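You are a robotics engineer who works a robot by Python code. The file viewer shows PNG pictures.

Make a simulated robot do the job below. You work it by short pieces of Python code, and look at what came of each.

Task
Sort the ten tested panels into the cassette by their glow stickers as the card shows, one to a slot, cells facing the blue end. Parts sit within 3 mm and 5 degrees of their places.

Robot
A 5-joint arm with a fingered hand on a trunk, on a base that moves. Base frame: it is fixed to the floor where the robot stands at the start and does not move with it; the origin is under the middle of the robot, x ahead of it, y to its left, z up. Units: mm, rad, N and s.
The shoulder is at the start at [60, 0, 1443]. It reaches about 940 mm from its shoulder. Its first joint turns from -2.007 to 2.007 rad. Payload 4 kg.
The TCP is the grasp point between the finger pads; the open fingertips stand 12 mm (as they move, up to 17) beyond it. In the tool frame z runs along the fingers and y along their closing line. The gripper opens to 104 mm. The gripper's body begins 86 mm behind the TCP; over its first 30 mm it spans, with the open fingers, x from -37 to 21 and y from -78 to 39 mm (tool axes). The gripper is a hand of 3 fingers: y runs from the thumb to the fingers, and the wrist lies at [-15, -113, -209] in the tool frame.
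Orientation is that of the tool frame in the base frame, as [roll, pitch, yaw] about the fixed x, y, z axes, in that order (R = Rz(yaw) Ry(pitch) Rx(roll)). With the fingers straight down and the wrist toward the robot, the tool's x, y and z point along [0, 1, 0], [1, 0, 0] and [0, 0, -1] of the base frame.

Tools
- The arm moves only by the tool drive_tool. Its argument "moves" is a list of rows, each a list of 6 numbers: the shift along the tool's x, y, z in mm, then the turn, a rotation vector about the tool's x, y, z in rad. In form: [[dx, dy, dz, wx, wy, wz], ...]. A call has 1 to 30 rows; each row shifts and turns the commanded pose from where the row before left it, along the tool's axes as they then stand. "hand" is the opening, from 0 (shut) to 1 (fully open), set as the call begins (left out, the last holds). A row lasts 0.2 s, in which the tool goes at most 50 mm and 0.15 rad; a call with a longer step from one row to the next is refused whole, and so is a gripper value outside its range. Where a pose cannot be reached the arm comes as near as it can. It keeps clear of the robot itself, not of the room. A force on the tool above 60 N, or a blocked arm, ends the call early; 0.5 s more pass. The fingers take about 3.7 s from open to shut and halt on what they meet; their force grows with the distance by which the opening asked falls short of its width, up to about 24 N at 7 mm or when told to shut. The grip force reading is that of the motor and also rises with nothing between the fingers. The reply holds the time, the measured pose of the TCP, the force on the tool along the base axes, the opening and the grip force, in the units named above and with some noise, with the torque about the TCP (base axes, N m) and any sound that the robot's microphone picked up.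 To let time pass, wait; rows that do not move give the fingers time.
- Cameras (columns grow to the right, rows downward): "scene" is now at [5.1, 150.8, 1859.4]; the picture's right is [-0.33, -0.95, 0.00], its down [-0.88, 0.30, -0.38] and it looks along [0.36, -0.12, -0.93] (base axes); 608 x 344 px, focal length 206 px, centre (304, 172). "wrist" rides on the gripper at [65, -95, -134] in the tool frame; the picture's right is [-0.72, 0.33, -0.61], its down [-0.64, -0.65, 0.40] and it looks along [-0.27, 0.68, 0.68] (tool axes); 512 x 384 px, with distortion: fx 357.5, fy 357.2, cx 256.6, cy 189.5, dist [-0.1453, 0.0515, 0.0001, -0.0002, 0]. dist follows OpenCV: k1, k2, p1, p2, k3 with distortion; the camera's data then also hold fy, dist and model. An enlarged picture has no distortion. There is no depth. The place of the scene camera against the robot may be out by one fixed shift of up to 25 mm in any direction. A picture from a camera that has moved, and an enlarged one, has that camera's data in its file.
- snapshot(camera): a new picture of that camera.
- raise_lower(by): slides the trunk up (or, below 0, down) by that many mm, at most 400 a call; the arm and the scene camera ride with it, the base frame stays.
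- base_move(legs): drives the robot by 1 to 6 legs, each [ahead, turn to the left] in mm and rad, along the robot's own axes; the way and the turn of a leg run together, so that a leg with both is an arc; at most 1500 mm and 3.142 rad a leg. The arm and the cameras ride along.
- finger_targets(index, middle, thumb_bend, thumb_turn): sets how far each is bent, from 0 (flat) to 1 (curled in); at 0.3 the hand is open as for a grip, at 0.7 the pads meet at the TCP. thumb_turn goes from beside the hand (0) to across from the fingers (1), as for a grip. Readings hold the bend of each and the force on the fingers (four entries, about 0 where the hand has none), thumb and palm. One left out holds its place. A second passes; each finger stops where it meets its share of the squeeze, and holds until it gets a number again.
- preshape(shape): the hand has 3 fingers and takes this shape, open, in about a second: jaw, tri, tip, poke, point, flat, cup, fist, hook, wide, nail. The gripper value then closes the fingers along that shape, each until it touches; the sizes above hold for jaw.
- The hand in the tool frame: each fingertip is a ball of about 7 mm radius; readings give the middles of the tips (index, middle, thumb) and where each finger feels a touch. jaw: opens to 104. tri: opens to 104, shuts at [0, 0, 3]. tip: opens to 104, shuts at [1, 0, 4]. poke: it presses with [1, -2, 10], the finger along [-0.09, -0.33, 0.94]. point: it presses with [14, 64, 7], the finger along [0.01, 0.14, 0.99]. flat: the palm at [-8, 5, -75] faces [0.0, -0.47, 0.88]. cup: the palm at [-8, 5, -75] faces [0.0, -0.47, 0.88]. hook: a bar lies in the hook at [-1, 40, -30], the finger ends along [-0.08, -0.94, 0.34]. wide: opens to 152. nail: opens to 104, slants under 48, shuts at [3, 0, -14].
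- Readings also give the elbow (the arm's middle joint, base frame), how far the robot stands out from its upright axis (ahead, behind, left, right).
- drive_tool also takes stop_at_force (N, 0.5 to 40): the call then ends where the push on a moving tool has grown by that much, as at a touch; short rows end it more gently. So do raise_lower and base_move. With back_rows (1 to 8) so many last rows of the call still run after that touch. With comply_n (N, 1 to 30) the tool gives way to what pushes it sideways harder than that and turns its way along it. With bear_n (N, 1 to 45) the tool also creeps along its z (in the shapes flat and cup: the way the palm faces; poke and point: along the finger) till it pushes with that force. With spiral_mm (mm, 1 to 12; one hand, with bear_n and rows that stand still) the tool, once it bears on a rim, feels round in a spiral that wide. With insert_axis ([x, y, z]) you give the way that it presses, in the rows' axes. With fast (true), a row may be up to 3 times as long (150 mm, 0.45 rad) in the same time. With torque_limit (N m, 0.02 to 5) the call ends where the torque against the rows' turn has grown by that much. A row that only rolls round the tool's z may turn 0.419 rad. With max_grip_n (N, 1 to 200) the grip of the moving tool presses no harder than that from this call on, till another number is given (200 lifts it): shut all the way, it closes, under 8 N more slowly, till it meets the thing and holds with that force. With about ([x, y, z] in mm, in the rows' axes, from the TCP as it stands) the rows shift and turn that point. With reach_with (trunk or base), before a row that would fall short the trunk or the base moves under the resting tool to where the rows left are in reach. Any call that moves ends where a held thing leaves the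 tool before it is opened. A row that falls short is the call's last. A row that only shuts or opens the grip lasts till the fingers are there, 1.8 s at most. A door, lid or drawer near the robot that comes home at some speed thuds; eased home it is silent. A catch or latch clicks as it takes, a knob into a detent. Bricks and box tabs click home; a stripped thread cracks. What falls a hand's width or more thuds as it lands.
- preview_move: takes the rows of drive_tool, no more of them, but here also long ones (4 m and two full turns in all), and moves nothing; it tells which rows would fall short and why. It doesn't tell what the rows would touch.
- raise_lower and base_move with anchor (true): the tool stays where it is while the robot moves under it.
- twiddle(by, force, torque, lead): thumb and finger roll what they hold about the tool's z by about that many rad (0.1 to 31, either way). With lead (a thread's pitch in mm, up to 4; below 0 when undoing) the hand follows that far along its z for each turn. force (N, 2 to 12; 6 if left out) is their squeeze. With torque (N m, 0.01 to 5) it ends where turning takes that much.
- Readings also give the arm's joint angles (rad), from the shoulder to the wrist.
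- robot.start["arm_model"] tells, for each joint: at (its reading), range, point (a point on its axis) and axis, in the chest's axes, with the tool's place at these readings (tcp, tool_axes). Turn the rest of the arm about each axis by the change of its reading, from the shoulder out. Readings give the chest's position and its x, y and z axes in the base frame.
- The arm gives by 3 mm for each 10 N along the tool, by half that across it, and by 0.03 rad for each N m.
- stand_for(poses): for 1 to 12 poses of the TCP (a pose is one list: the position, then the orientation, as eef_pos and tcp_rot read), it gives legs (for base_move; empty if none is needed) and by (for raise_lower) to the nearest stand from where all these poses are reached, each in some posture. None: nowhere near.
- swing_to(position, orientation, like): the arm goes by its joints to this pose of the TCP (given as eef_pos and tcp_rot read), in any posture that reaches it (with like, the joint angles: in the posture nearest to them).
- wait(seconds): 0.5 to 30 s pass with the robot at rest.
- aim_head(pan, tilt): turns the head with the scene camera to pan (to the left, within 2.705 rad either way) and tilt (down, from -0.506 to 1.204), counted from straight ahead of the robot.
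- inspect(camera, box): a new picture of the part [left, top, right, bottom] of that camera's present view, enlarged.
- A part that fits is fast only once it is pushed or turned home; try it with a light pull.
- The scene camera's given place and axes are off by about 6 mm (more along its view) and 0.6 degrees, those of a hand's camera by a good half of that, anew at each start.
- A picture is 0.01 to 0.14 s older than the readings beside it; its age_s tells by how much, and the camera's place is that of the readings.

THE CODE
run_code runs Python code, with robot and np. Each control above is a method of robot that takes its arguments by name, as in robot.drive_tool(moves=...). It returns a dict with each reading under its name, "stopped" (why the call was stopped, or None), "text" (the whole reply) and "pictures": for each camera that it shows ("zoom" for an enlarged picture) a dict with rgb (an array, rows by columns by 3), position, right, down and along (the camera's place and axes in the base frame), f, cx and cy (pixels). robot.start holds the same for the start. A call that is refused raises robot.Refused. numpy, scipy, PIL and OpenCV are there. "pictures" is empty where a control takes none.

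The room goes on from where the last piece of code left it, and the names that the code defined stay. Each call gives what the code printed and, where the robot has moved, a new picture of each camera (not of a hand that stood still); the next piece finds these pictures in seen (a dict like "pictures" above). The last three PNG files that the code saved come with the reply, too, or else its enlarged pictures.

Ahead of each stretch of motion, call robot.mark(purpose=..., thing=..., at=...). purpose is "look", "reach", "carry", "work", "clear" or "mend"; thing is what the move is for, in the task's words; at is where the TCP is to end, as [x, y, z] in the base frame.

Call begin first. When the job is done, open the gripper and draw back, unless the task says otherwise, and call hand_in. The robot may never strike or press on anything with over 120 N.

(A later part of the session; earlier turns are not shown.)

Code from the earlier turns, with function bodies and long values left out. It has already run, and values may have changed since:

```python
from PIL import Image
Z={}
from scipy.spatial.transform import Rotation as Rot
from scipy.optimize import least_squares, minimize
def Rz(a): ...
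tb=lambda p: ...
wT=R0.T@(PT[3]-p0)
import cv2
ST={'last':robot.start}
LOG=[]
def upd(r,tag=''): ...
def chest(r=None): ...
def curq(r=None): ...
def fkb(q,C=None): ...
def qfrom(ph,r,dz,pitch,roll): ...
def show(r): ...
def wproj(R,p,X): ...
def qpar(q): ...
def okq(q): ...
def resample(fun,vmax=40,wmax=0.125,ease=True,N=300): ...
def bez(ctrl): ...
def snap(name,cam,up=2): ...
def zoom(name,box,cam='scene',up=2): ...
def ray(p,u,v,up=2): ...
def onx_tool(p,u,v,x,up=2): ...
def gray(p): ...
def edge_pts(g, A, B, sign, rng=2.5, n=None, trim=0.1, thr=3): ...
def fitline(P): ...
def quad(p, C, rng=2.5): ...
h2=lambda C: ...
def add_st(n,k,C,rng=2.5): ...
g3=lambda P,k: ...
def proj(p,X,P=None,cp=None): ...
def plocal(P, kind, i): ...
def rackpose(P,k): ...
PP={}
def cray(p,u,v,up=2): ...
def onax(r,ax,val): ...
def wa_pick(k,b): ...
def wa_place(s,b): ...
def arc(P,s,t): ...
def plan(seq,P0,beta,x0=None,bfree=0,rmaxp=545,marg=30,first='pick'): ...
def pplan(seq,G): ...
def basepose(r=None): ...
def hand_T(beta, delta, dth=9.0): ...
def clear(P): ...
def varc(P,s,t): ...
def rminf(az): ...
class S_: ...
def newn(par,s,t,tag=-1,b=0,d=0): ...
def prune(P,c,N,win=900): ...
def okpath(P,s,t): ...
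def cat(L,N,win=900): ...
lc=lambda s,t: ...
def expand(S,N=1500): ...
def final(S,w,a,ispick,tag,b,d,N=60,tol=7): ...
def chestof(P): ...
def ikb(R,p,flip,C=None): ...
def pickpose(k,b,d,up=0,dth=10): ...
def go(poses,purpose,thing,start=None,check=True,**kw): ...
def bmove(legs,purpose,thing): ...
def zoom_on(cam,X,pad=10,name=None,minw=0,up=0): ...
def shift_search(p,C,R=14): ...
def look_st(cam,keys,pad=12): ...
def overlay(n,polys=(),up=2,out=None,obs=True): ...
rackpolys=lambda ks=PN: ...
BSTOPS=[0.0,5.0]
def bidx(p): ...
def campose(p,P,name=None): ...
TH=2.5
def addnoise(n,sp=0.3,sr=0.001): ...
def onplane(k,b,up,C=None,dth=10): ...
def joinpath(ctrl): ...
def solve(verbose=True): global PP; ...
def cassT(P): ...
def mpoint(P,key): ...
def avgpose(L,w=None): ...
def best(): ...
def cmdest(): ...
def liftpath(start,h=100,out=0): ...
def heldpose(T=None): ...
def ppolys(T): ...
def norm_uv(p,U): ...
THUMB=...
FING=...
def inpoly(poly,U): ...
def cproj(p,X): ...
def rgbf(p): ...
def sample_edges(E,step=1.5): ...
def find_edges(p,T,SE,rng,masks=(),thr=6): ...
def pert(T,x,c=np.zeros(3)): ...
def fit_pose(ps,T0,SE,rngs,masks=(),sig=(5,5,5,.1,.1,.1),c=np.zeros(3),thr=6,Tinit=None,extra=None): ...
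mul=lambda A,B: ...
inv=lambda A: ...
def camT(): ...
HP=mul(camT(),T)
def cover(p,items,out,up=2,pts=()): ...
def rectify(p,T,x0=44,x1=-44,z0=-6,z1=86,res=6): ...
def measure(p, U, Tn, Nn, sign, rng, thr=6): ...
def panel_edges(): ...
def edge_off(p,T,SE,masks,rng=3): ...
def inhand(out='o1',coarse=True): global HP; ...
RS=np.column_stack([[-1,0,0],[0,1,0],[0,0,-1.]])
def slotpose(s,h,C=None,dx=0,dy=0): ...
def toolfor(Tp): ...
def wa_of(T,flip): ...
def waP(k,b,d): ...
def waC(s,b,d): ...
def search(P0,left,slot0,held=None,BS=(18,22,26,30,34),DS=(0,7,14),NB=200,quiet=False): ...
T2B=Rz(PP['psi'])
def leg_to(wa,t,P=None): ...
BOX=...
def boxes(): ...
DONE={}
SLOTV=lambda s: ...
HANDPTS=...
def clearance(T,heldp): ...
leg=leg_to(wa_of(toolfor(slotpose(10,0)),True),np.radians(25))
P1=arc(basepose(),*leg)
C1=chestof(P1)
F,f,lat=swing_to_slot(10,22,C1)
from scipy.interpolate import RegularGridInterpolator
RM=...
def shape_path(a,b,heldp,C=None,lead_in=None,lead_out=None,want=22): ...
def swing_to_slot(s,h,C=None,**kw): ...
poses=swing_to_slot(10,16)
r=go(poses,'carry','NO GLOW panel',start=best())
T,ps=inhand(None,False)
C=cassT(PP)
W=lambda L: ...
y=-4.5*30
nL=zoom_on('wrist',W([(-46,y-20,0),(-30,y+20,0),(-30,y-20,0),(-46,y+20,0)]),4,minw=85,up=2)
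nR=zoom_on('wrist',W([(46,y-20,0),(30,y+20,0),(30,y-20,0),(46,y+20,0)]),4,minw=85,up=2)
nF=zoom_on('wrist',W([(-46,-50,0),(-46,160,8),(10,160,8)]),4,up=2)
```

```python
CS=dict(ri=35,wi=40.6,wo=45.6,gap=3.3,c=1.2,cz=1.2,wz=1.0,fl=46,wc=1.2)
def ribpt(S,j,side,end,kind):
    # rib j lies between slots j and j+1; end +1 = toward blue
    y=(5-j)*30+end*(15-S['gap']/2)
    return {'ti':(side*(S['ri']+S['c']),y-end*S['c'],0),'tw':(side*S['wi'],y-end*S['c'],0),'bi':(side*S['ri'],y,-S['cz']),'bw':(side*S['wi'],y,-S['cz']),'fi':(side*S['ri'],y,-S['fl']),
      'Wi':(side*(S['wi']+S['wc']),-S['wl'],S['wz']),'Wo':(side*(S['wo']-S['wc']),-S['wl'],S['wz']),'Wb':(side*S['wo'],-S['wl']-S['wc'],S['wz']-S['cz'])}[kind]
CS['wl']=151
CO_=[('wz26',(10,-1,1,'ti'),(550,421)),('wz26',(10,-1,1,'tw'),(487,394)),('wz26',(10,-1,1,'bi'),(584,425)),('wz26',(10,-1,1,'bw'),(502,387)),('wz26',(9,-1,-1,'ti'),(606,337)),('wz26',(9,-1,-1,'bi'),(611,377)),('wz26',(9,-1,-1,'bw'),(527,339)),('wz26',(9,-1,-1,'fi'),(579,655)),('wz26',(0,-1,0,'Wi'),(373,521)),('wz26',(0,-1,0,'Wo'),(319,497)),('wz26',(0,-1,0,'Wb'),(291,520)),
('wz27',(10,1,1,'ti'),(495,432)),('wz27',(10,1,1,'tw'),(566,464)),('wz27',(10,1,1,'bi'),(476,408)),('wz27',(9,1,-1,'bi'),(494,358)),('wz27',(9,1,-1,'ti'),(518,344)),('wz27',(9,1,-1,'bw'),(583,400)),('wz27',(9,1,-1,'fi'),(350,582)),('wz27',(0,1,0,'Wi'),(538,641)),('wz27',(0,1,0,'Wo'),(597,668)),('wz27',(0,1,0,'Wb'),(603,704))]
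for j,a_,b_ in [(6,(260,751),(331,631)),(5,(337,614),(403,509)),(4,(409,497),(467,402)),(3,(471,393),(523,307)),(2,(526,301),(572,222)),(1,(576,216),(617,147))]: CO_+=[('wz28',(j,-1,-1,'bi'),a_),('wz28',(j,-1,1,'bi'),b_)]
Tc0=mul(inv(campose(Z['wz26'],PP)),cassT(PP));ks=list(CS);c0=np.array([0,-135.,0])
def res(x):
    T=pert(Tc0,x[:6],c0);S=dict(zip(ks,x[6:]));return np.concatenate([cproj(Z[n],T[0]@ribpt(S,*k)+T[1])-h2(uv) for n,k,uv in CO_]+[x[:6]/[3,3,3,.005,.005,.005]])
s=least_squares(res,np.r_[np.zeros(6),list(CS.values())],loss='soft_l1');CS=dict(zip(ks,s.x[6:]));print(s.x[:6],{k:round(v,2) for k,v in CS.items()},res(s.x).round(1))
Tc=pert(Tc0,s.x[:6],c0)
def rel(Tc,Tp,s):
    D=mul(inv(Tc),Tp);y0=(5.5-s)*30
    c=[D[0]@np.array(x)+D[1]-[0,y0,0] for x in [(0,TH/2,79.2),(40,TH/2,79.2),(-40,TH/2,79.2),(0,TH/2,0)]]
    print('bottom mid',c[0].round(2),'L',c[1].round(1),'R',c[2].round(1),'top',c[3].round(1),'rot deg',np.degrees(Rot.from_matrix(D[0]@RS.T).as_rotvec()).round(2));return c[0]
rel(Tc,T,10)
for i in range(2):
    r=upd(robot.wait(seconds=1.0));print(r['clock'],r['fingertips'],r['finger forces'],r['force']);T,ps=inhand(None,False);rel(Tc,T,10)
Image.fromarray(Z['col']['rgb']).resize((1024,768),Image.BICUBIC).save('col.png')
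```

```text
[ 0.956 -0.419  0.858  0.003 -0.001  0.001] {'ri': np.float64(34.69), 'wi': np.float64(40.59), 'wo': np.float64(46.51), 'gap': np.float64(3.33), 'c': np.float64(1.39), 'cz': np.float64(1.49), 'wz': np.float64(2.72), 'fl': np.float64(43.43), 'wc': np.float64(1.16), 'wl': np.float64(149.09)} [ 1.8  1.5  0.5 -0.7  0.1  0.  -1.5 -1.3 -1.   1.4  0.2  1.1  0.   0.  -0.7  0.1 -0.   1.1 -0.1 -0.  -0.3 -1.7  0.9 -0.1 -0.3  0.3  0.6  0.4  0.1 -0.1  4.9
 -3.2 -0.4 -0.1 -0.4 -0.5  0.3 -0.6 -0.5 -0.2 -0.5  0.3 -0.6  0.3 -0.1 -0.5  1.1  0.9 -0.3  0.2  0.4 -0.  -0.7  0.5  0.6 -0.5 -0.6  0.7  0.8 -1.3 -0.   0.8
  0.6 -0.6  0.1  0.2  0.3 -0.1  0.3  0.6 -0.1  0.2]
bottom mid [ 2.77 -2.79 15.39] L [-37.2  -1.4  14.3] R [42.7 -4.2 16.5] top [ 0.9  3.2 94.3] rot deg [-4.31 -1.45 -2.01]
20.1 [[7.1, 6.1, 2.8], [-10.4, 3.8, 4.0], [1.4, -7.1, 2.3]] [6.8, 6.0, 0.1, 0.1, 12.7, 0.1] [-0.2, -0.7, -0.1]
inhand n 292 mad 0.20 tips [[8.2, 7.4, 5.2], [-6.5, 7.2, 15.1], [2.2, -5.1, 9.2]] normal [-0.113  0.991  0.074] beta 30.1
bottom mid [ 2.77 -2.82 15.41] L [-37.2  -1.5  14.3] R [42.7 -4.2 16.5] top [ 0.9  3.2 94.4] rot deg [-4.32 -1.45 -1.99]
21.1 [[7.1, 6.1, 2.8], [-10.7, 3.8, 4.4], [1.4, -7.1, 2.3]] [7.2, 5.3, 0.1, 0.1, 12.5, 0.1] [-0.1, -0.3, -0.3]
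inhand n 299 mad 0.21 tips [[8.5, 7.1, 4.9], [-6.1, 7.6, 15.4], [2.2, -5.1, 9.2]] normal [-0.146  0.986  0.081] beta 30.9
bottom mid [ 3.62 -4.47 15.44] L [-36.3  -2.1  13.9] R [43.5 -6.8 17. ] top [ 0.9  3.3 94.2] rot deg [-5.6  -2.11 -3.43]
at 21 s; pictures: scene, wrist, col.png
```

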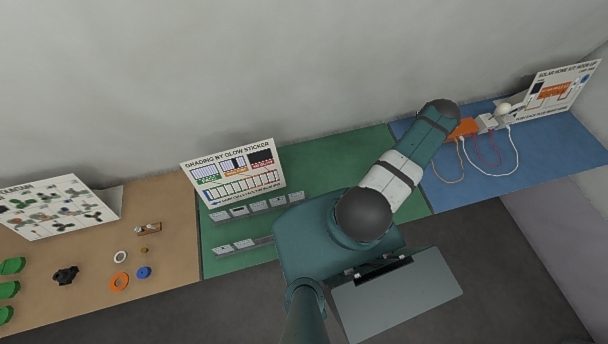

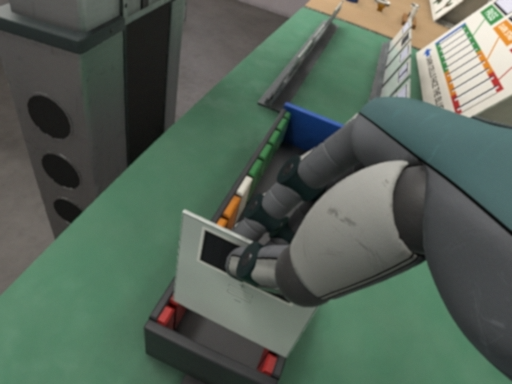

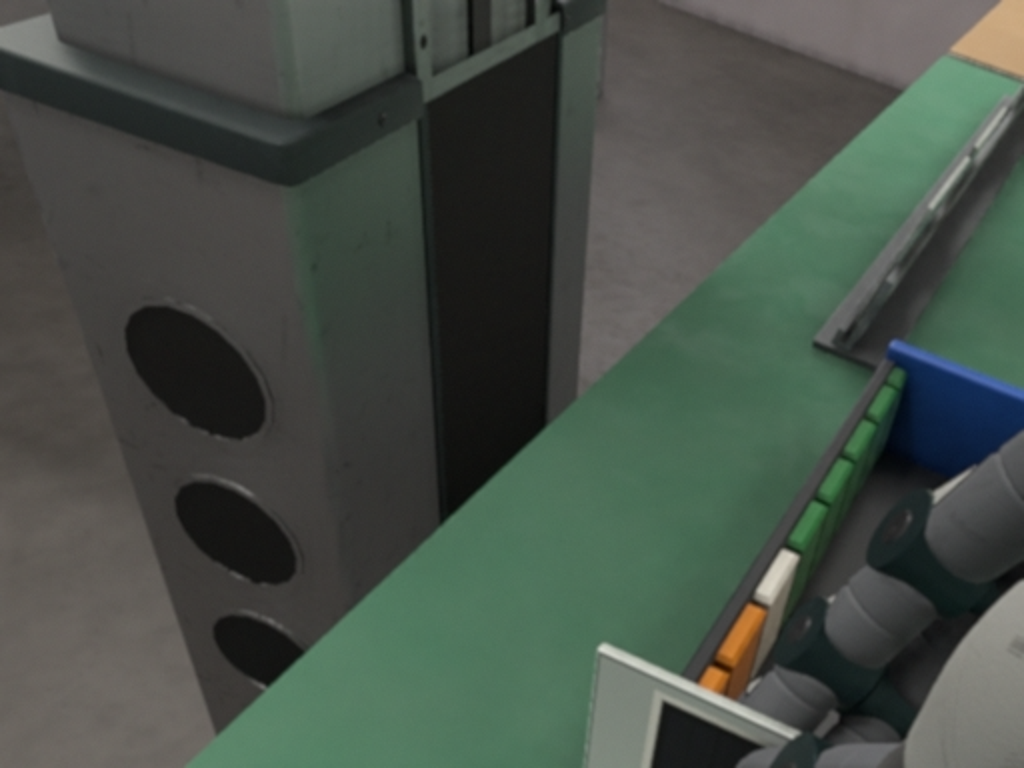

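```python
print(ST['last']['text'])
for tag,r in LOG[-8:]: print(tag,r['clock'],r['bend'],r['finger forces'],r['gripper_force'],r['opening'],r['fingertips'])
for i in range(4):
    r=upd(robot.wait(seconds=1.0));print(r['clock'],r['bend'],r['fingertips'],r['finger forces'],r['gripper_force']);T,ps=inhand(None,False)
```

```text
clock: 21.1
eef_pos: [474.1, -423.8, 937.1]
tcp_rot: [3.092, -0.494, 3.018]
force: [-0.1, -0.3, -0.3]
mean force: [-0.08, 0.06, -0.18]
torque: [0.04, 0.03, -0.01]
opening: 0.5
gripper_force: 15.2
shape: jaw
bend: [0.7, 0.71, 0.69, 1.0]
finger forces: [7.2, 5.3, 0.1, 0.1, 12.5, 0.1]
fingertips: [[7.1, 6.1, 2.8], [-10.7, 3.8, 4.4], [1.4, -7.1, 2.3]]
touch: [[6.7, 0.7, 2.1], [-11.0, -1.4, 3.0], [-0.1, -1.9, 3.2]]
joint angles: [1.087, 1.504, 0.0, 1.276, 0.0, 1.19, -2.442]
elbow: [505.2, -411.3, 1429.3]
trunk travel left (down, up): [-956.0, 34.0]
robot x, y, heading: [314.4, -91.9, -0.083]
stands out: [352.0, 286.0, 326.0, 510.0]
chest position: [315.3, -91.3, 1443.1]
chest axes: [[0.9961, -0.0883, 0.0], [0.0883, 0.9961, 0.0001], [0.0, -0.0001, 1.0]]
head pan, tilt: [-0.332, 1.183]
NO GLOW panel, front rack 7.9 [0.62, 0.61, 0.62, 1.0] [0.0, 0.0, 0.0, 0.0, 0.0, 0.0] 0.0 22.3 [[5.9, 18.1, 3.7], [-10.9, 17.5, 4.0], [-0.4, -18.7, 2.5]]
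NO GLOW panel, front rack 9.0 [0.62, 0.61, 0.62, 1.0] [0.0, 0.0, 0.0, 0.1, 0.0, 0.1] 0.0 22.3 [[5.9, 18.1, 3.7], [-10.9, 17.5, 4.0], [-0.4, -18.7, 2.5]]
grip 10.7 [0.71, 0.7, 0.69, 1.0] [6.9, 5.9, 0.0, 0.0, 12.5, 0.0] 15.0 0.9 [[5.2, 5.2, 3.6], [-11.1, 5.0, 3.4], [-0.2, -7.1, 1.6]]
NO GLOW panel 12.5 [0.71, 0.71, 0.69, 1.0] [7.5, 5.4, 0.0, 0.0, 12.9, 0.0] 15.2 0.8 [[5.5, 5.0, 3.4], [-10.5, 4.6, 3.8], [1.4, -7.1, 2.3]]
base 14.5 [0.71, 0.71, 0.69, 1.0] [7.3, 6.3, 0.0, 0.0, 13.6, 0.1] 15.3 0.9 [[5.5, 5.0, 3.4], [-10.4, 3.8, 4.0], [1.4, -7.1, 2.3]]
NO GLOW panel 19.1 [0.71, 0.71, 0.69, 1.0] [6.8, 6.0, 0.0, 0.1, 12.7, 0.0] 14.9 1.0 [[7.1, 6.1, 2.8], [-10.4, 3.8, 4.0], [1.4, -7.1, 2.3]]
 20.1 [0.71, 0.71, 0.69, 1.0] [6.8, 6.0, 0.1, 0.1, 12.7, 0.1] 15.1 1.0 [[7.1, 6.1, 2.8], [-10.4, 3.8, 4.0], [1.4, -7.1, 2.3]]
 21.1 [0.7, 0.71, 0.69, 1.0] [7.2, 5.3, 0.1, 0.1, 12.5, 0.1] 15.2 0.5 [[7.1, 6.1, 2.8], [-10.7, 3.8, 4.4], [1.4, -7.1, 2.3]]
22.1 [0.7, 0.71, 0.7, 1.0] [[6.8, 6.3, 4.1], [-10.7, 3.8, 4.4], [1.1, -7.3, 2.9]] [7.9, 5.4, 0.0, 0.0, 13.2, 0.1] 14.8
inhand n 297 mad 0.20 tips [[8.6, 7.5, 5.9], [-6.4, 7.4, 15.2], [2.1, -5.3, 9.5]] normal [-0.133  0.988  0.079] beta 30.8
23.1 [0.7, 0.71, 0.7, 1.0] [[6.8, 6.3, 4.1], [-10.7, 3.8, 4.4], [1.1, -7.3, 2.9]] [7.9, 5.7, 0.0, 0.0, 13.7, 0.1] 14.6
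inhand n 296 mad 0.21 tips [[8.7, 7.5, 5.9], [-6.4, 7.3, 15.2], [2.2, -5.3, 9.5]] normal [-0.128  0.989  0.08 ] beta 30.7
24.1 [0.7, 0.71, 0.7, 1.0] [[6.8, 6.3, 4.1], [-10.7, 3.8, 4.4], [1.1, -7.3, 2.9]] [7.9, 5.7, 0.0, 0.0, 13.6, 0.0] 15.1
inhand n 296 mad 0.21 tips [[8.7, 7.5, 5.9], [-6.4, 7.3, 15.2], [2.2, -5.3, 9.5]] normal [-0.128  0.989  0.08 ] beta 30.7
25.1 [0.7, 0.71, 0.7, 1.0] [[6.8, 6.3, 4.1], [-10.7, 3.8, 4.4], [1.1, -7.3, 2.9]] [7.9, 5.8, 0.0, 0.0, 13.6, 0.1] 15.1
inhand n 296 mad 0.21 tips [[8.7, 7.5, 5.9], [-6.4, 7.3, 15.2], [2.2, -5.3, 9.5]] normal [-0.128  0.989  0.08 ] beta 30.7
at 25 s; pictures: scene, wrist, 272_zoom.png, 274_zoom.png, 276_zoom.png
```

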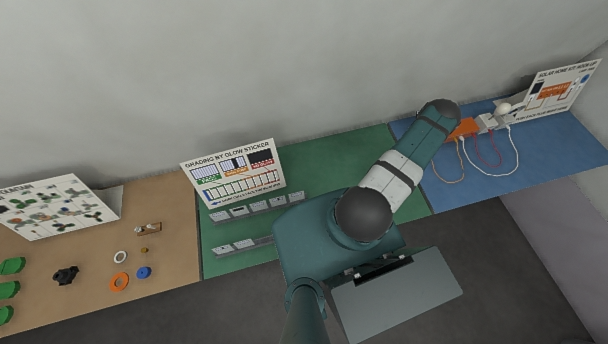

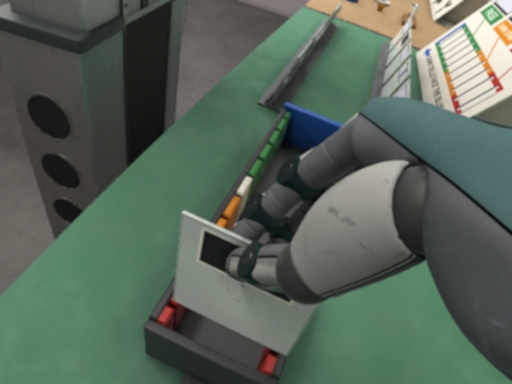

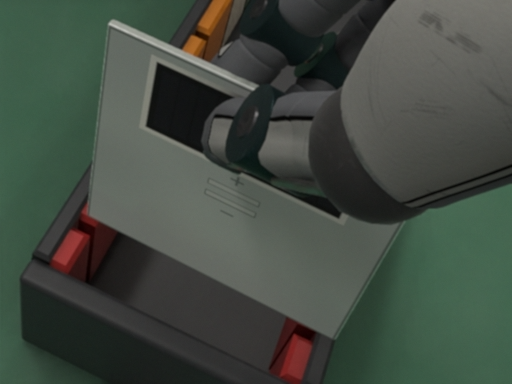

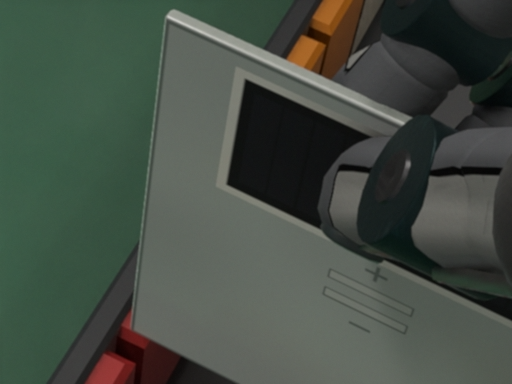

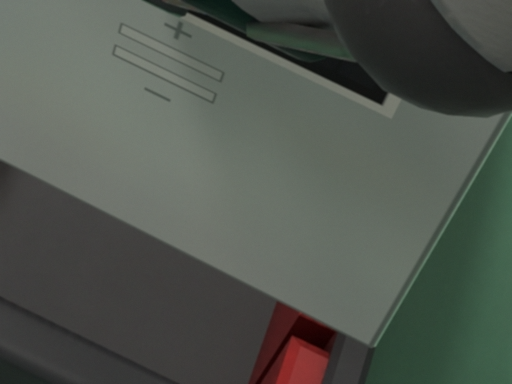

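```python
CS.update(c=1.45,cz=1.45)
def cass_edges():
    E=[];S=CS
    for j in range(11):
        yf=(5-j)*30+15-S['gap']/2 if j>0 else 149;yn=(5-j)*30-15+S['gap']/2 if j<10 else -146.5
        for s in (1,-1):
            E.append(((s*S['wi'],yn+S['c'],0),(s*S['wi'],yf-S['c'],0),(s,0,0),-1))
            E.append(((s*S['ri'],yn,-S['cz']),(s*S['ri'],yf,-S['cz']),(-s,0,0),-1))
            if j>0:E.append(((s*(S['ri']+0.5),yf,-S['cz']),(s*S['wi'],yf,-S['cz']),(0,1,0),-1))
            if j<10:E.append(((s*S['ri'],yn,-S['cz']),(s*S['wi'],yn,-S['cz']),(0,-1,0),-1))
    return E
def cass_SE(Tc):
    E=cass_edges();parts=[sample_edges([e],0.6 if e[2][1] else 2.5) for e in E]
    X,D,O,S=[np.concatenate([p[k] for p in parts]) for k in range(4)];I=np.concatenate([p[4]+j for j,p in enumerate(parts)])
    cam=inv(Tc)[1];k=np.ones(len(X),bool)
    for s in DONE:
        for dy in (-2.5,2.5):
            y=(5.5-s)*30+dy;t=(y-X[:,1])/(cam[1]-X[:,1]);Q=X+(cam-X)*t[:,None];k&=~((t>0)&(t<1)&(np.abs(Q[:,0])<42)&(Q[:,2]<39))
        k&=np.abs(X[:,1]-(5.5-s)*30)>4
    k&=~((O[:,1]>0)&(X[:,1]-cam[1]>cam[2]*1.1))
    return tuple(a[k] for a in (X,D,O,S,I))
def panel_mask(Tp,m=1.5):
    X=np.array([(x,y,z) for x in (-40-m,40+m) for y in (-0.5,TH+1) for z in (-1-m,79.2+m)])@Tp[0].T+Tp[1];U=X[:,:2]/X[:,2:]
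    return cv2.convexHull(np.float32(U*1000))[:,0]/1000
def see_cass(s,Tp=None,out='o2',rngs=(24,14,8,4,3),masks=None):
    C=cassT(PP);W=lambda L:[C[0]@np.array(x,float)+C[1] for x in L];y=(5.5-s)*30
    ps=[Z[zoom_on('wrist',W([(sx*46,y-24,0),(sx*30,y+12,0),(sx*30,y-24,0),(sx*46,y+12,0)]),4,minw=100)] for sx in (-1,1)]
    wide=Z[zoom_on('wrist',W([(-46,max(-155,y-70),0),(-46,min(155,y+200),0),(46,max(-155,y-70),0)]),4)]
    T0=mul(inv(campose(ps[0],PP)),C);masks=(masks or [THUMB,FING])+([panel_mask(Tp)] if Tp else []);S=cass_SE(T0);c=np.array([0,y,0.]);sg=(2,2,2,.002,.002,.002)
    T1,i1=fit_pose([wide],T0,S,(7,4,2.5),masks,sg,c,thr=4)
    Tc,info=fit_pose(ps+[wide],T0,S,(6,4,3),masks,sg,c,thr=3,Tinit=T1)
    print('cass n',[len(m[1]) for m in info['M']],'mad %.2f'%info['mad'],'x',info['x'][:3].round(2),(info['x'][3:]*1000).round(1))
    if out:
        ims=[]
        for m in info['M'][:2]:
            cover(m[0],[(Tp,panel_edges()[4:8],(0,255,255))] if Tp else [],'tmp',1,pts=m[2]);ims.append(np.array(Image.open('tmp.png')))
        m=info['M'][2];cover(m[0],[],'tmp',1,pts=m[2]);ims+=[np.array(Image.open('tmp.png')),m[0]['rgb']]
        import os;os.remove('tmp.png');Image.fromarray(np.vstack([np.hstack(ims[:2]),np.hstack(ims[2:])])).save(out+'.png')
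    return Tc
def feas(Tp,q0,C=None,tol=(1.0,1.2,0.6),at_=79.2):
    # joint pose that puts the panel's point exactly and its attitude as near as it can
    c=np.array([0,TH/2,at_]);tgt=Tp[0]@c+Tp[1];C=C or chest()
    def res(q):
        H_=mul(fkb(q,C),HP);return np.r_[(H_[0]@c+H_[1]-tgt)*20,np.degrees(tb(Rot.from_matrix(H_[0]@Tp[0].T).as_rotvec()))/tol]
    s=least_squares(res,q0);return s.x,s.fun[3:]*tol
Tp,_=inhand(None,False);Tc=see_cass(10,Tp);rel(Tc,Tp,10)
Cc=mul(mul(best(),camT()),Tc)
q,e=feas(slotpose(10,4,Cc),curq());print(np.degrees(q),e,ikb(*toolfor(slotpose(10,4,Cc)),True)[1])
for t in (-5,0,5):print(leg_to(wa_of(toolfor(slotpose(10,0,Cc)),True),np.radians(t)))
Rc,pc=chest()
def rob(r,ax,val):
    o,d=r;o=Rc.T@(o-pc*[1,1,0]);d=Rc.T@d;return (o+d*(val-o[ax])/d[ax]).round()
print('upper col corner',rob(cray(Z['col'],290,60),1,-114))
for x in (-50,-40,-30,-20):print(x,[rob(cray(Z['col'],*uv),0,x) for uv in [(292,150),(292,185),(605,12),(310,300),(590,200)]])
```

```text
inhand n 296 mad 0.22 tips [[8.7, 7.5, 5.8], [-6.4, 7.2, 15.1], [2.2, -5.4, 9.5]] normal [-0.128  0.989  0.08 ] beta 30.7
cass n [22, 13, 174] mad 0.36 x [-0.21  0.33  0.87] [ 1.9 -3.7  1.2]
bottom mid [ 4.06 -3.56 14.91] L [-35.9  -1.9  13.5] R [44.  -5.2 16.3] top [ 1.5  3.8 93.7] rot deg [-5.26 -1.95 -2.47]
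[  63.429   91.937   64.021   76.568 -143.97 ] [ 0.698 -1.729 -1.048] -11.333195502707042
(np.float64(-10.002071727314886), np.float64(-0.08726646259971647))
(np.float64(-12.900588068811551), np.float64(0.0))
(np.float64(-15.248927839656897), np.float64(0.08726646259971647))
upper col corner [ -49. -114.  934.]
-50 [array([ -50., -119.,  905.]), array([ -50., -121.,  893.]), array([-50., 152., 893.]), array([ -50., -121.,  847.]), array([-50., 148., 786.])]
-40 [array([ -40., -132.,  912.]), array([ -40., -134.,  901.]), array([-40., 128., 901.]), array([ -40., -133.,  857.]), array([-40., 124., 798.])]
-30 [array([ -30., -144.,  920.]), array([ -30., -147.,  909.]), array([-30., 103., 909.]), array([ -30., -146.,  866.]), array([-30., 100., 810.])]
-20 [array([ -20., -157.,  927.]), array([ -20., -159.,  917.]), array([-20.,  79., 917.]), array([ -20., -159.,  876.]), array([-20.,  76., 823.])]
at 25 s; pictures: o2.png
```

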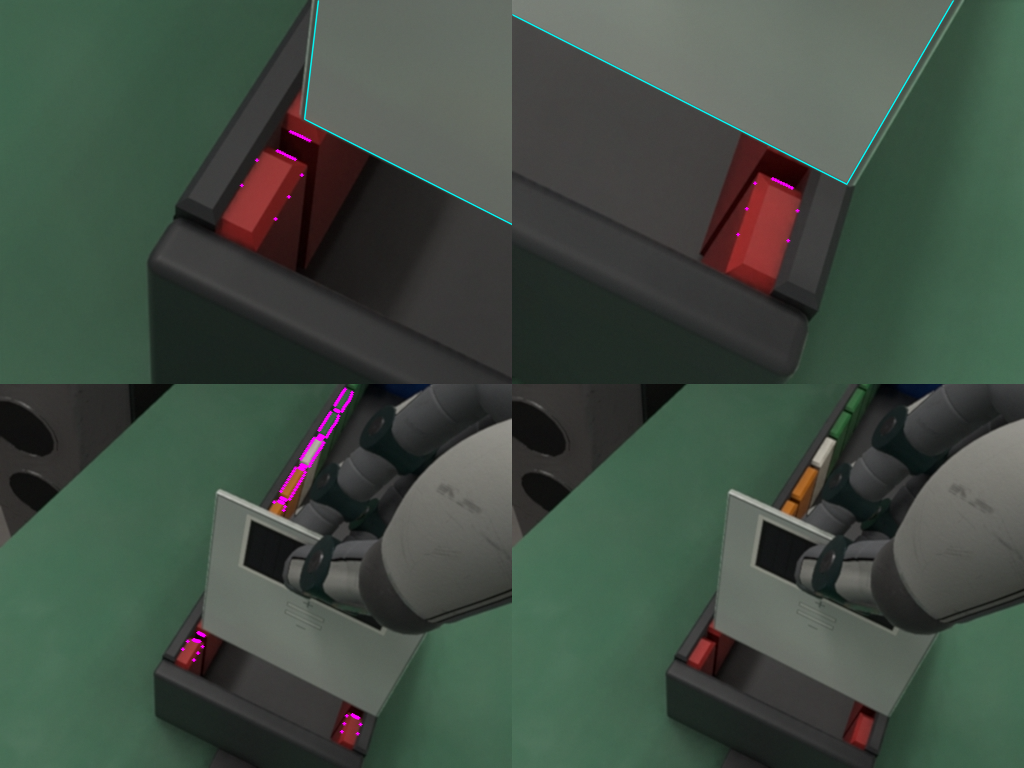

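```python
def clear(P):
    P=np.atleast_2d(P);u,v,h=P.T;c,s=np.cos(h),np.sin(h);out=[]
    for x,y in((-39,130),(-39,-130)): out.append(368-(u+c*x-s*y))
    for y,r in ((0,295),(226,85),(-226,85)):
        uu=u-s*y;vv=v+c*y;du=np.maximum(402-uu,0)
        out+= [np.hypot(du,520-vv)-r,np.hypot(du,-515-vv)-r]
    return np.array(out)
r=bmove([(-13,0)],'carry','NO GLOW panel')
def look(s,out='o2'):
    Tp,_=inhand(None,True);Tc=see_cass(s,Tp,out);c=rel(Tc,Tp,s);return Tp,Tc,c
Tp,Tc,c=look(10,None);Cc=mul(mul(best(),camT()),Tc)
q,e=feas(slotpose(10,5,Cc),curq());print(np.degrees(q),e,ikb(*toolfor(slotpose(10,5,Cc)),True)[1])
```

```text
base stopped None at [308.8 -36.5] 4.96 off [-4.6 -0.5] -0.02 clock 25.7
inhand n 293 mad 0.21 tips [[8.7, 7.5, 5.9], [-6.4, 7.3, 15.1], [2.2, -5.3, 9.5]] normal [-0.127  0.989  0.08 ] beta 30.7
cass n [13, 33, 94] mad 0.22 x [-0.13 -0.33  1.62] [ 0.9  0.9 -0.6]
bottom mid [-11.72  -4.82  15.14] L [-51.7  -3.1  13.6] R [28.2 -6.5 16.7] top [-14.5   2.3  94. ] rot deg [-5.08 -2.14 -2.49]
[  60.415   92.897   61.419   78.605 -141.031] [-0.068  0.14   0.089] 1.133363778964025
at 26 s; pictures: scene, wrist, 298_zoom.png, 300_zoom.png, 302_zoom.png
```

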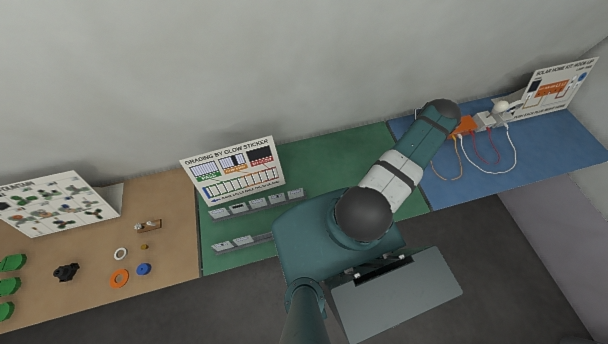

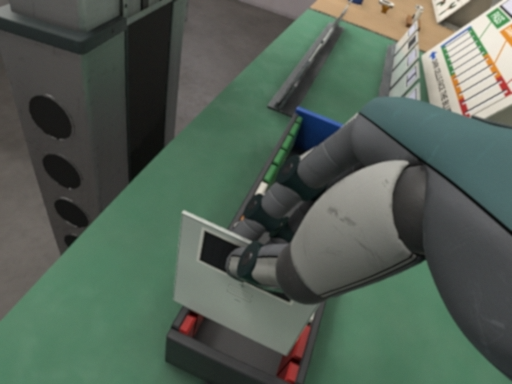

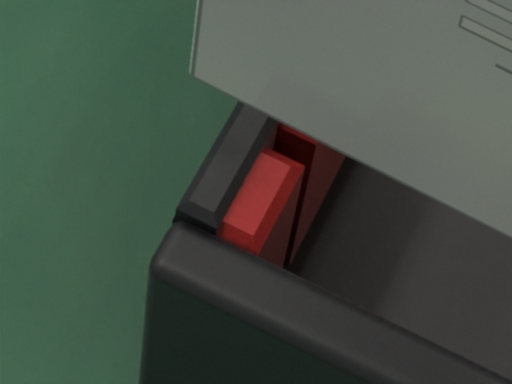

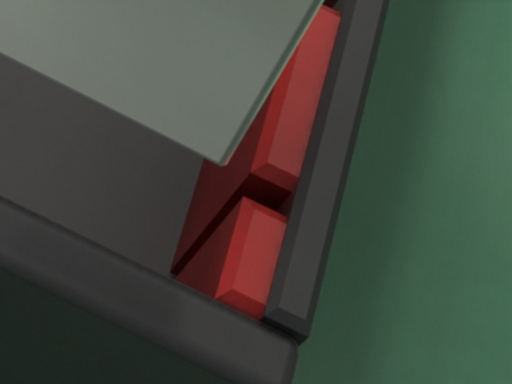

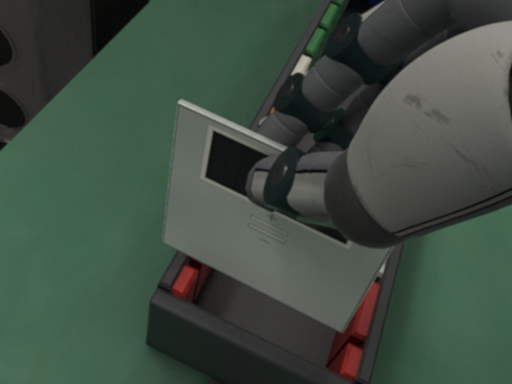

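```python
from scipy.spatial.transform import Slerp
BC=np.array([0,TH/2,79.2])
def approach(s,Tc,h,fr=((0.4,0.15),(0.85,0.45),(1,0.8),(1,1)),**kw):
    st=fkb(curq());Cc=mul(mul(st,camT()),Tc);q,e=feas(slotpose(s,h,Cc,**kw),curq());print('residual tilt',e.round(2))
    A=mul(st,HP);B=mul(fkb(q),HP);a=A[0]@BC+A[1];b=B[0]@BC+B[1];sl=Slerp([0,1],Rot.from_matrix([A[0],B[0]]));poses=[]
    for f,g in fr:
        R=sl(f).as_matrix();c=a+(b-a)*[f,f,g];poses.append(toolfor((R,c-R@BC)))
    return st,poses
st,poses=approach(10,Tc,5)
r=go(poses,'carry','NO GLOW panel',start=st)
Tp,Tc,c=look(10)
```

```text
residual tilt [-0.06  0.13  0.08]
rows 4 stopped None err [ 1.5  0.7 -1.1] [-0.16  0.26 -0.05] F [ 0.2  0.3 -0.3] open 0.0 
inhand n 294 mad 0.23 tips [[7.9, 7.1, 4.5], [-5.8, 7.3, 14.9], [1.3, -5.0, 8.6]] normal [-0.131  0.988  0.079] beta 30.6
cass n [13, 13, 142] mad 0.32 x [-0.55 -1.51  1.53] [ 2.4  0.2 -0.8]
bottom mid [3.26 0.47 4.23] L [-36.7   0.6   4.5] R [43.3  0.4  4. ] top [ 3.8  0.9 83.4] rot deg [-0.33  0.38 -0.15]
at 27 s; pictures: scene, wrist, o2.png
```

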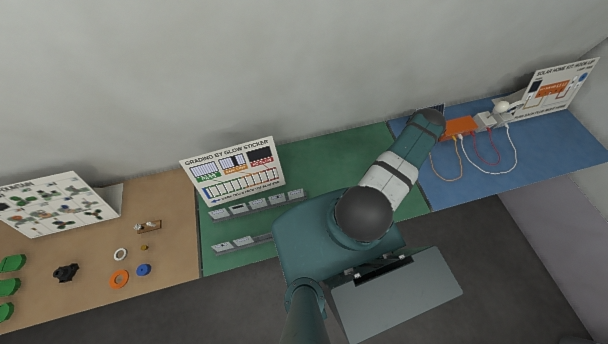

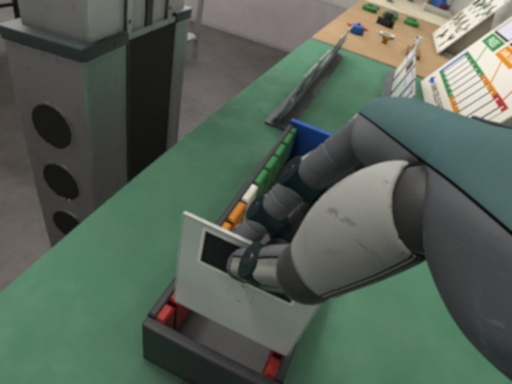

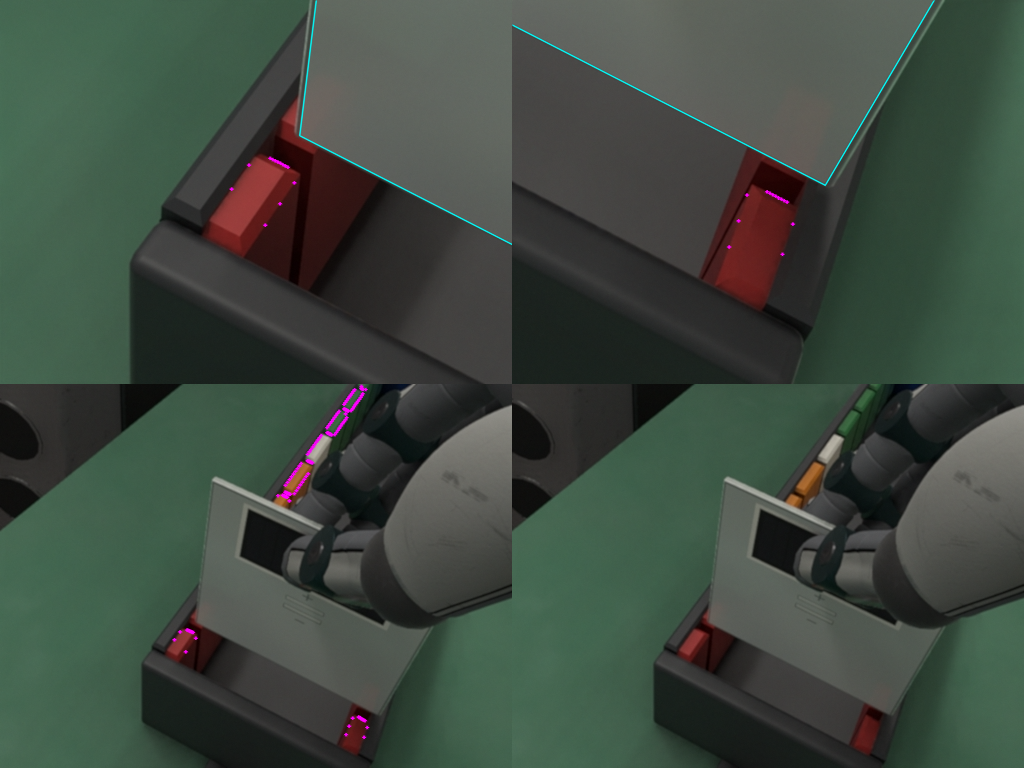

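```python
st,poses=approach(10,Tc,3.6,fr=((1,0.3),(1,1)))
r=go(poses,'carry','NO GLOW panel',start=st)
Tp,Tc,c=look(10)
```

```text
residual tilt [ 0.15 -0.33 -0.2 ]
rows 2 stopped None err [-0.7  0.4  0.5] [-0.1   0.14 -0.09] F [0.2 0.8 1.1] open 0.0 
inhand n 294 mad 0.23 tips [[7.9, 7.1, 4.5], [-5.8, 7.3, 15.0], [1.3, -4.9, 8.6]] normal [-0.13   0.988  0.08 ] beta 30.6
cass n [13, 13, 111] mad 0.28 x [ 0.65 -0.86  1.19] [ 3.5 -0.1 -0.3]
bottom mid [-0.62 -0.1   4.28] L [-40.6   0.1   4.1] R [39.4 -0.3  4.4] top [-0.9 -0.1 83.5] rot deg [ 0.03 -0.23 -0.26]
at 27 s; pictures: scene, wrist, o2.png
```

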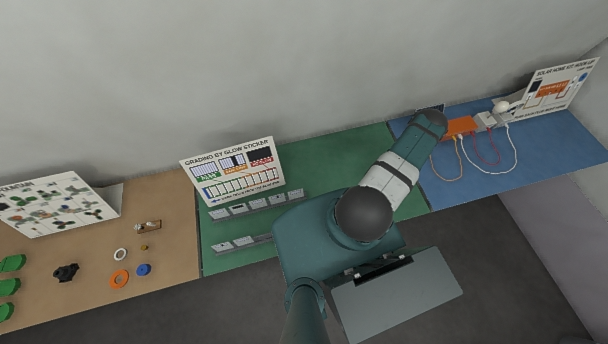

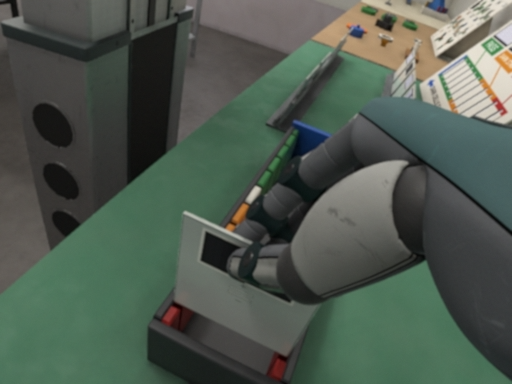

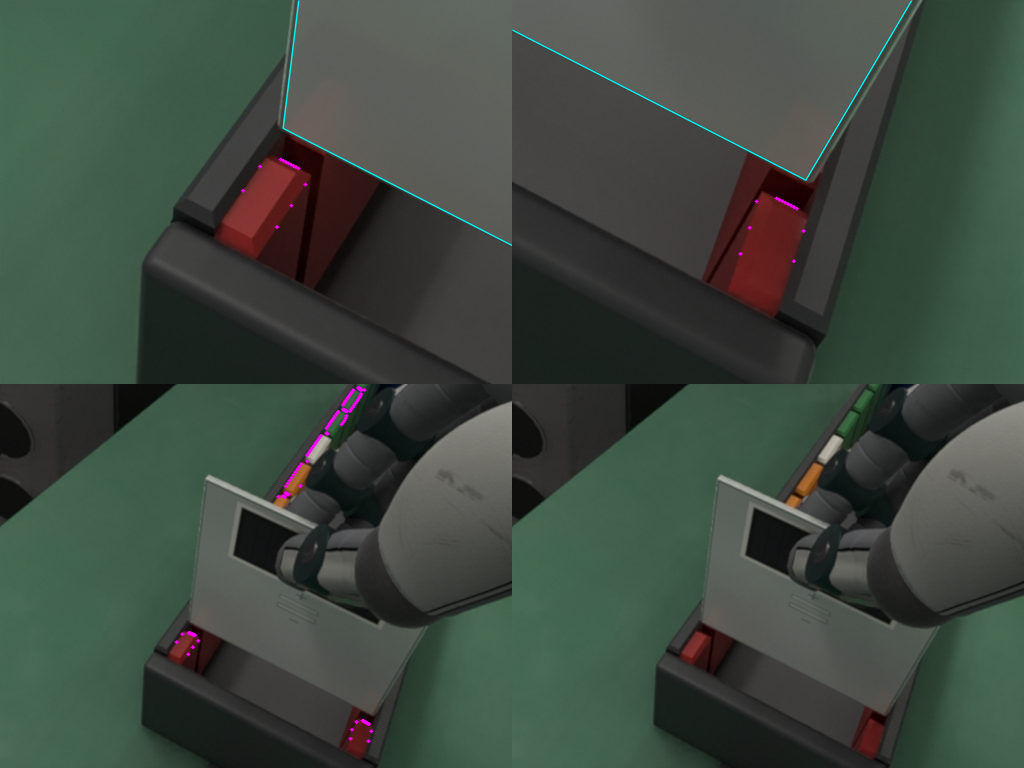

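```python
def shift(steps,purpose,thing,**kw):
    st=fkb(curq());poses=[(st[0],st[1]+T2B@np.array(d,float)) for d in steps]
    return go(poses,purpose,thing,start=st,**kw)
r=shift([(0.3,0,-3),(0.3,0,-6),(0.3,0,-9),(0.3,0,-13)],'carry','NO GLOW panel',stop_at_force=3)
Tp,Tc,c=look(10);print(r['finger forces'])
```

```text
rows 4 stopped None err [ 0.5  0.8 -0.4] [ 0.03  0.16 -0.05] F [-0.5 -1.5  0.3] open 0.0 
inhand n 283 mad 0.27 tips [[7.9, 7.1, 4.5], [-5.8, 7.3, 15.0], [1.4, -4.9, 8.6]] normal [-0.13   0.988  0.078] beta 30.6
cass n [4, 3, 132] mad 0.34 x [-0.17 -0.34  0.92] [6.3 0.1 0.1]
bottom mid [ 0.06  0.7  -9.11] L [-39.9   0.8  -9.3] R [40.1  0.6 -9. ] top [-0.2  0.6 70.1] rot deg [ 0.05 -0.2  -0.16]
[8.5, 5.9, 0.0, 0.1, 14.3, 0.0]
at 29 s; pictures: scene, wrist, o2.png
```

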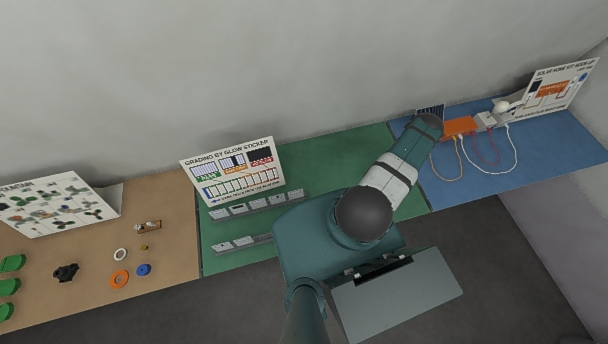

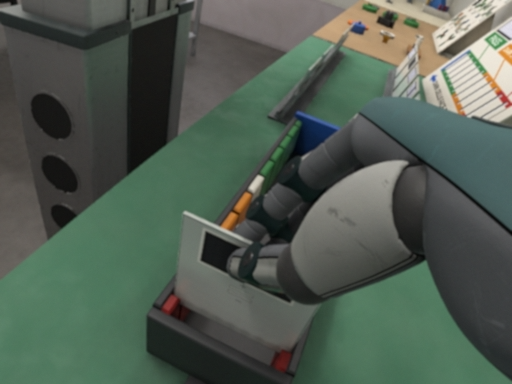

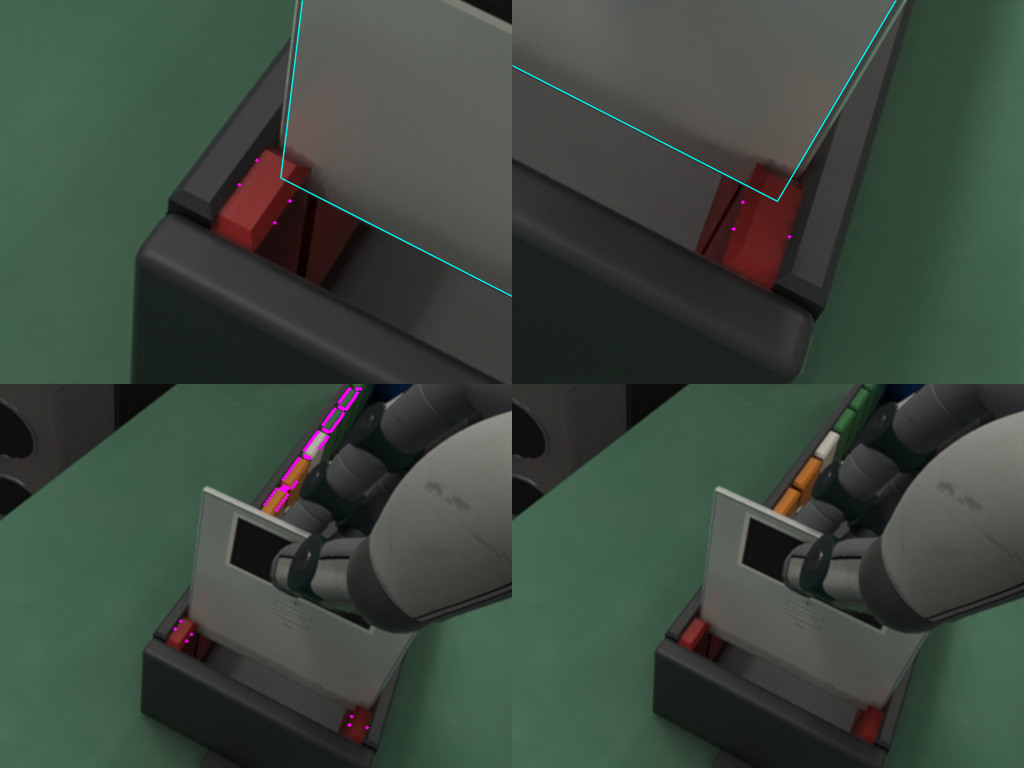

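```python
z0=best()[1][2]
r=shift([(0,-0.3,-z) for z in (5,10,15,20,25,29,32,34.5)],'carry','NO GLOW panel',stop_at_force=3);show(r);print(best()[1][2]-z0)
Tp=mul(inv(camT()),HP);Tc=see_cass(10,Tp);rel(Tc,Tp,10)
```

```text
rows 8 stopped None err [ 0.4  0.1 -0.6] [-0.01 -0.08 -0.01] F [ 0.3 -0.   0.5] open 0.0 
{'stopped': None, 'clock': 30.6, 'eef_pos': [471.1, -426.6, 879.9], 'tcp_rot': [2.982, -0.513, 3.114], 'force': [0.3, -0.1, 0.5], 'torque': [-0.02, 0.01, -0.02], 'opening': 0.0, 'gripper_force': 14.9, 'finger forces': [8.6, 6.0, 0.1, 0.0, 14.6, 0.0], 'fingertips': [[6.3, 6.0, 2.4], [-10.7, 3.8, 4.4], [0.2, -6.9, 1.6]], 'joint angles': [1.068, 1.796, 0.0, 0.853, 0.0, 1.415, -2.478], 'robot x, y, heading': [302.9, -92.0, -0.087], 'chest position': [302.6, -90.7, 1443.8]} hd -5.08
-35.303524023771615
cass n [2, 1, 179] mad 0.37 x [ 0.82 -2.16  1.26] [ 2.7  0.2 -0.8]
bottom mid [  0.1    0.4  -44.49] L [-39.9   0.5 -44.7] R [ 40.1   0.3 -44.3] top [-0.2  0.3 34.7] rot deg [ 0.09 -0.24 -0.17]
at 31 s; pictures: scene, wrist, o2.png
```

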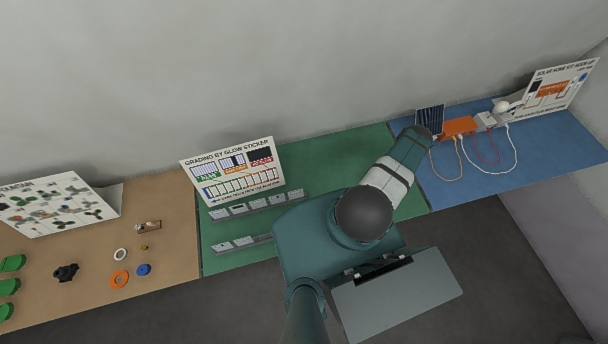

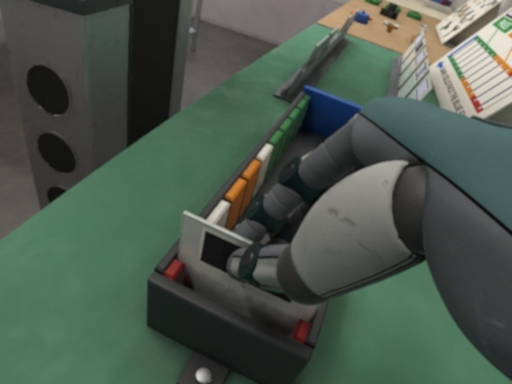

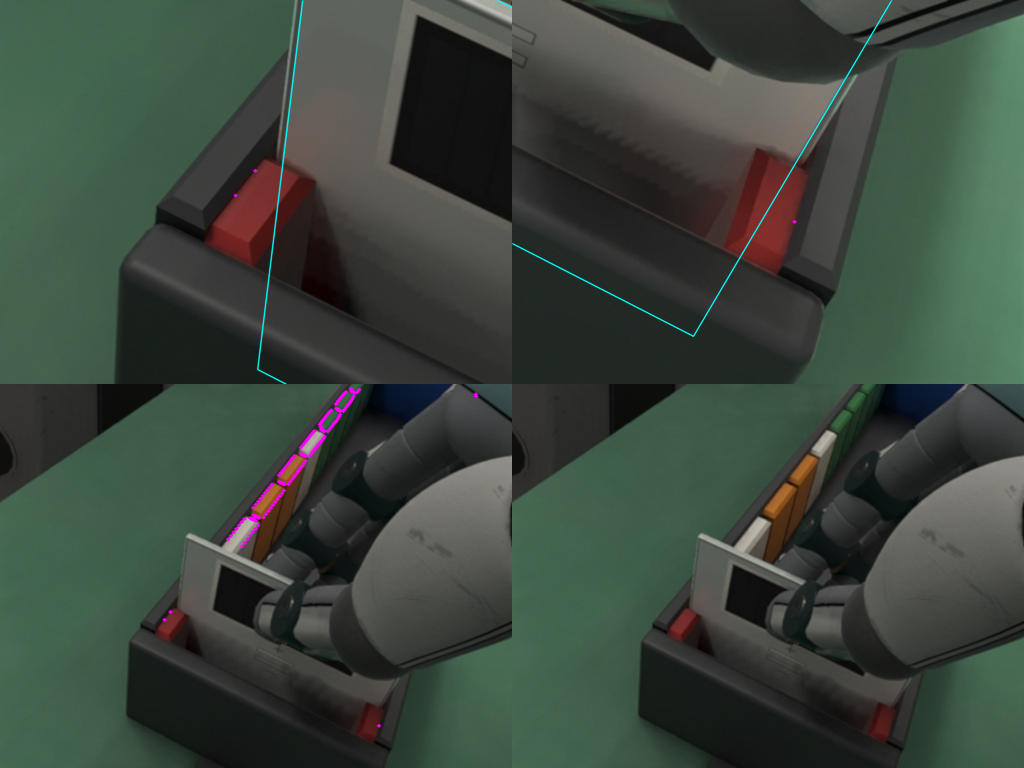

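```python
z0=best()[1][2]
r=shift([(0,0,-z) for z in (0.7,1.4,2.1,2.8,3.5)],'carry','NO GLOW panel',stop_at_force=2);show(r);print(best()[1][2]-z0)
Tp=mul(inv(camT()),HP);Tc=see_cass(10,Tp);rel(Tc,Tp,10)
```

```text
rows 5 stopped stopped in row 3: the force on the tool changed by as much as was asked; the commanded pose now lies on the row's line, as far along as the tool got err [0.2 0.5 3.8] [ 0.01 -0.    0.01] F [-0.  -0.4  2.1] open 0.0 
{'stopped': "stopped in row 3: the force on the tool changed by as much as was asked; the commanded pose now lies on the row's line, as far along as the tool got", 'clock': 31.7, 'eef_pos': [471.4, -426.5, 880.1], 'tcp_rot': [2.982, -0.513, 3.115], 'force': [-0.1, -0.4, 2.1], 'torque': [0.02, 0.02, -0.02], 'opening': 0.0, 'gripper_force': 15.2, 'finger forces': [7.6, 6.4, 0.0, 0.0, 14.2, 0.1], 'fingertips': [[4.9, 6.1, 2.8], [-10.7, 3.8, 4.4], [0.2, -6.9, 1.6]], 'joint angles': [1.068, 1.794, 0.0, 0.855, 0.0, 1.414, -2.477], 'robot x, y, heading': [302.9, -92.0, -0.087], 'chest position': [302.6, -90.6, 1443.8]} hd -5.08
0.3155565683225632
cass n [2, 1, 179] mad 0.37 x [ 0.81 -2.22  1.35] [ 2.2  0.2 -0.7]
bottom mid [  0.28   0.52 -44.37] L [-39.7   0.6 -44.6] R [ 40.3   0.4 -44.2] top [-0.1  0.4 34.8] rot deg [ 0.07 -0.26 -0.14]
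at 32 s; pictures: scene, wrist, o2.png
```

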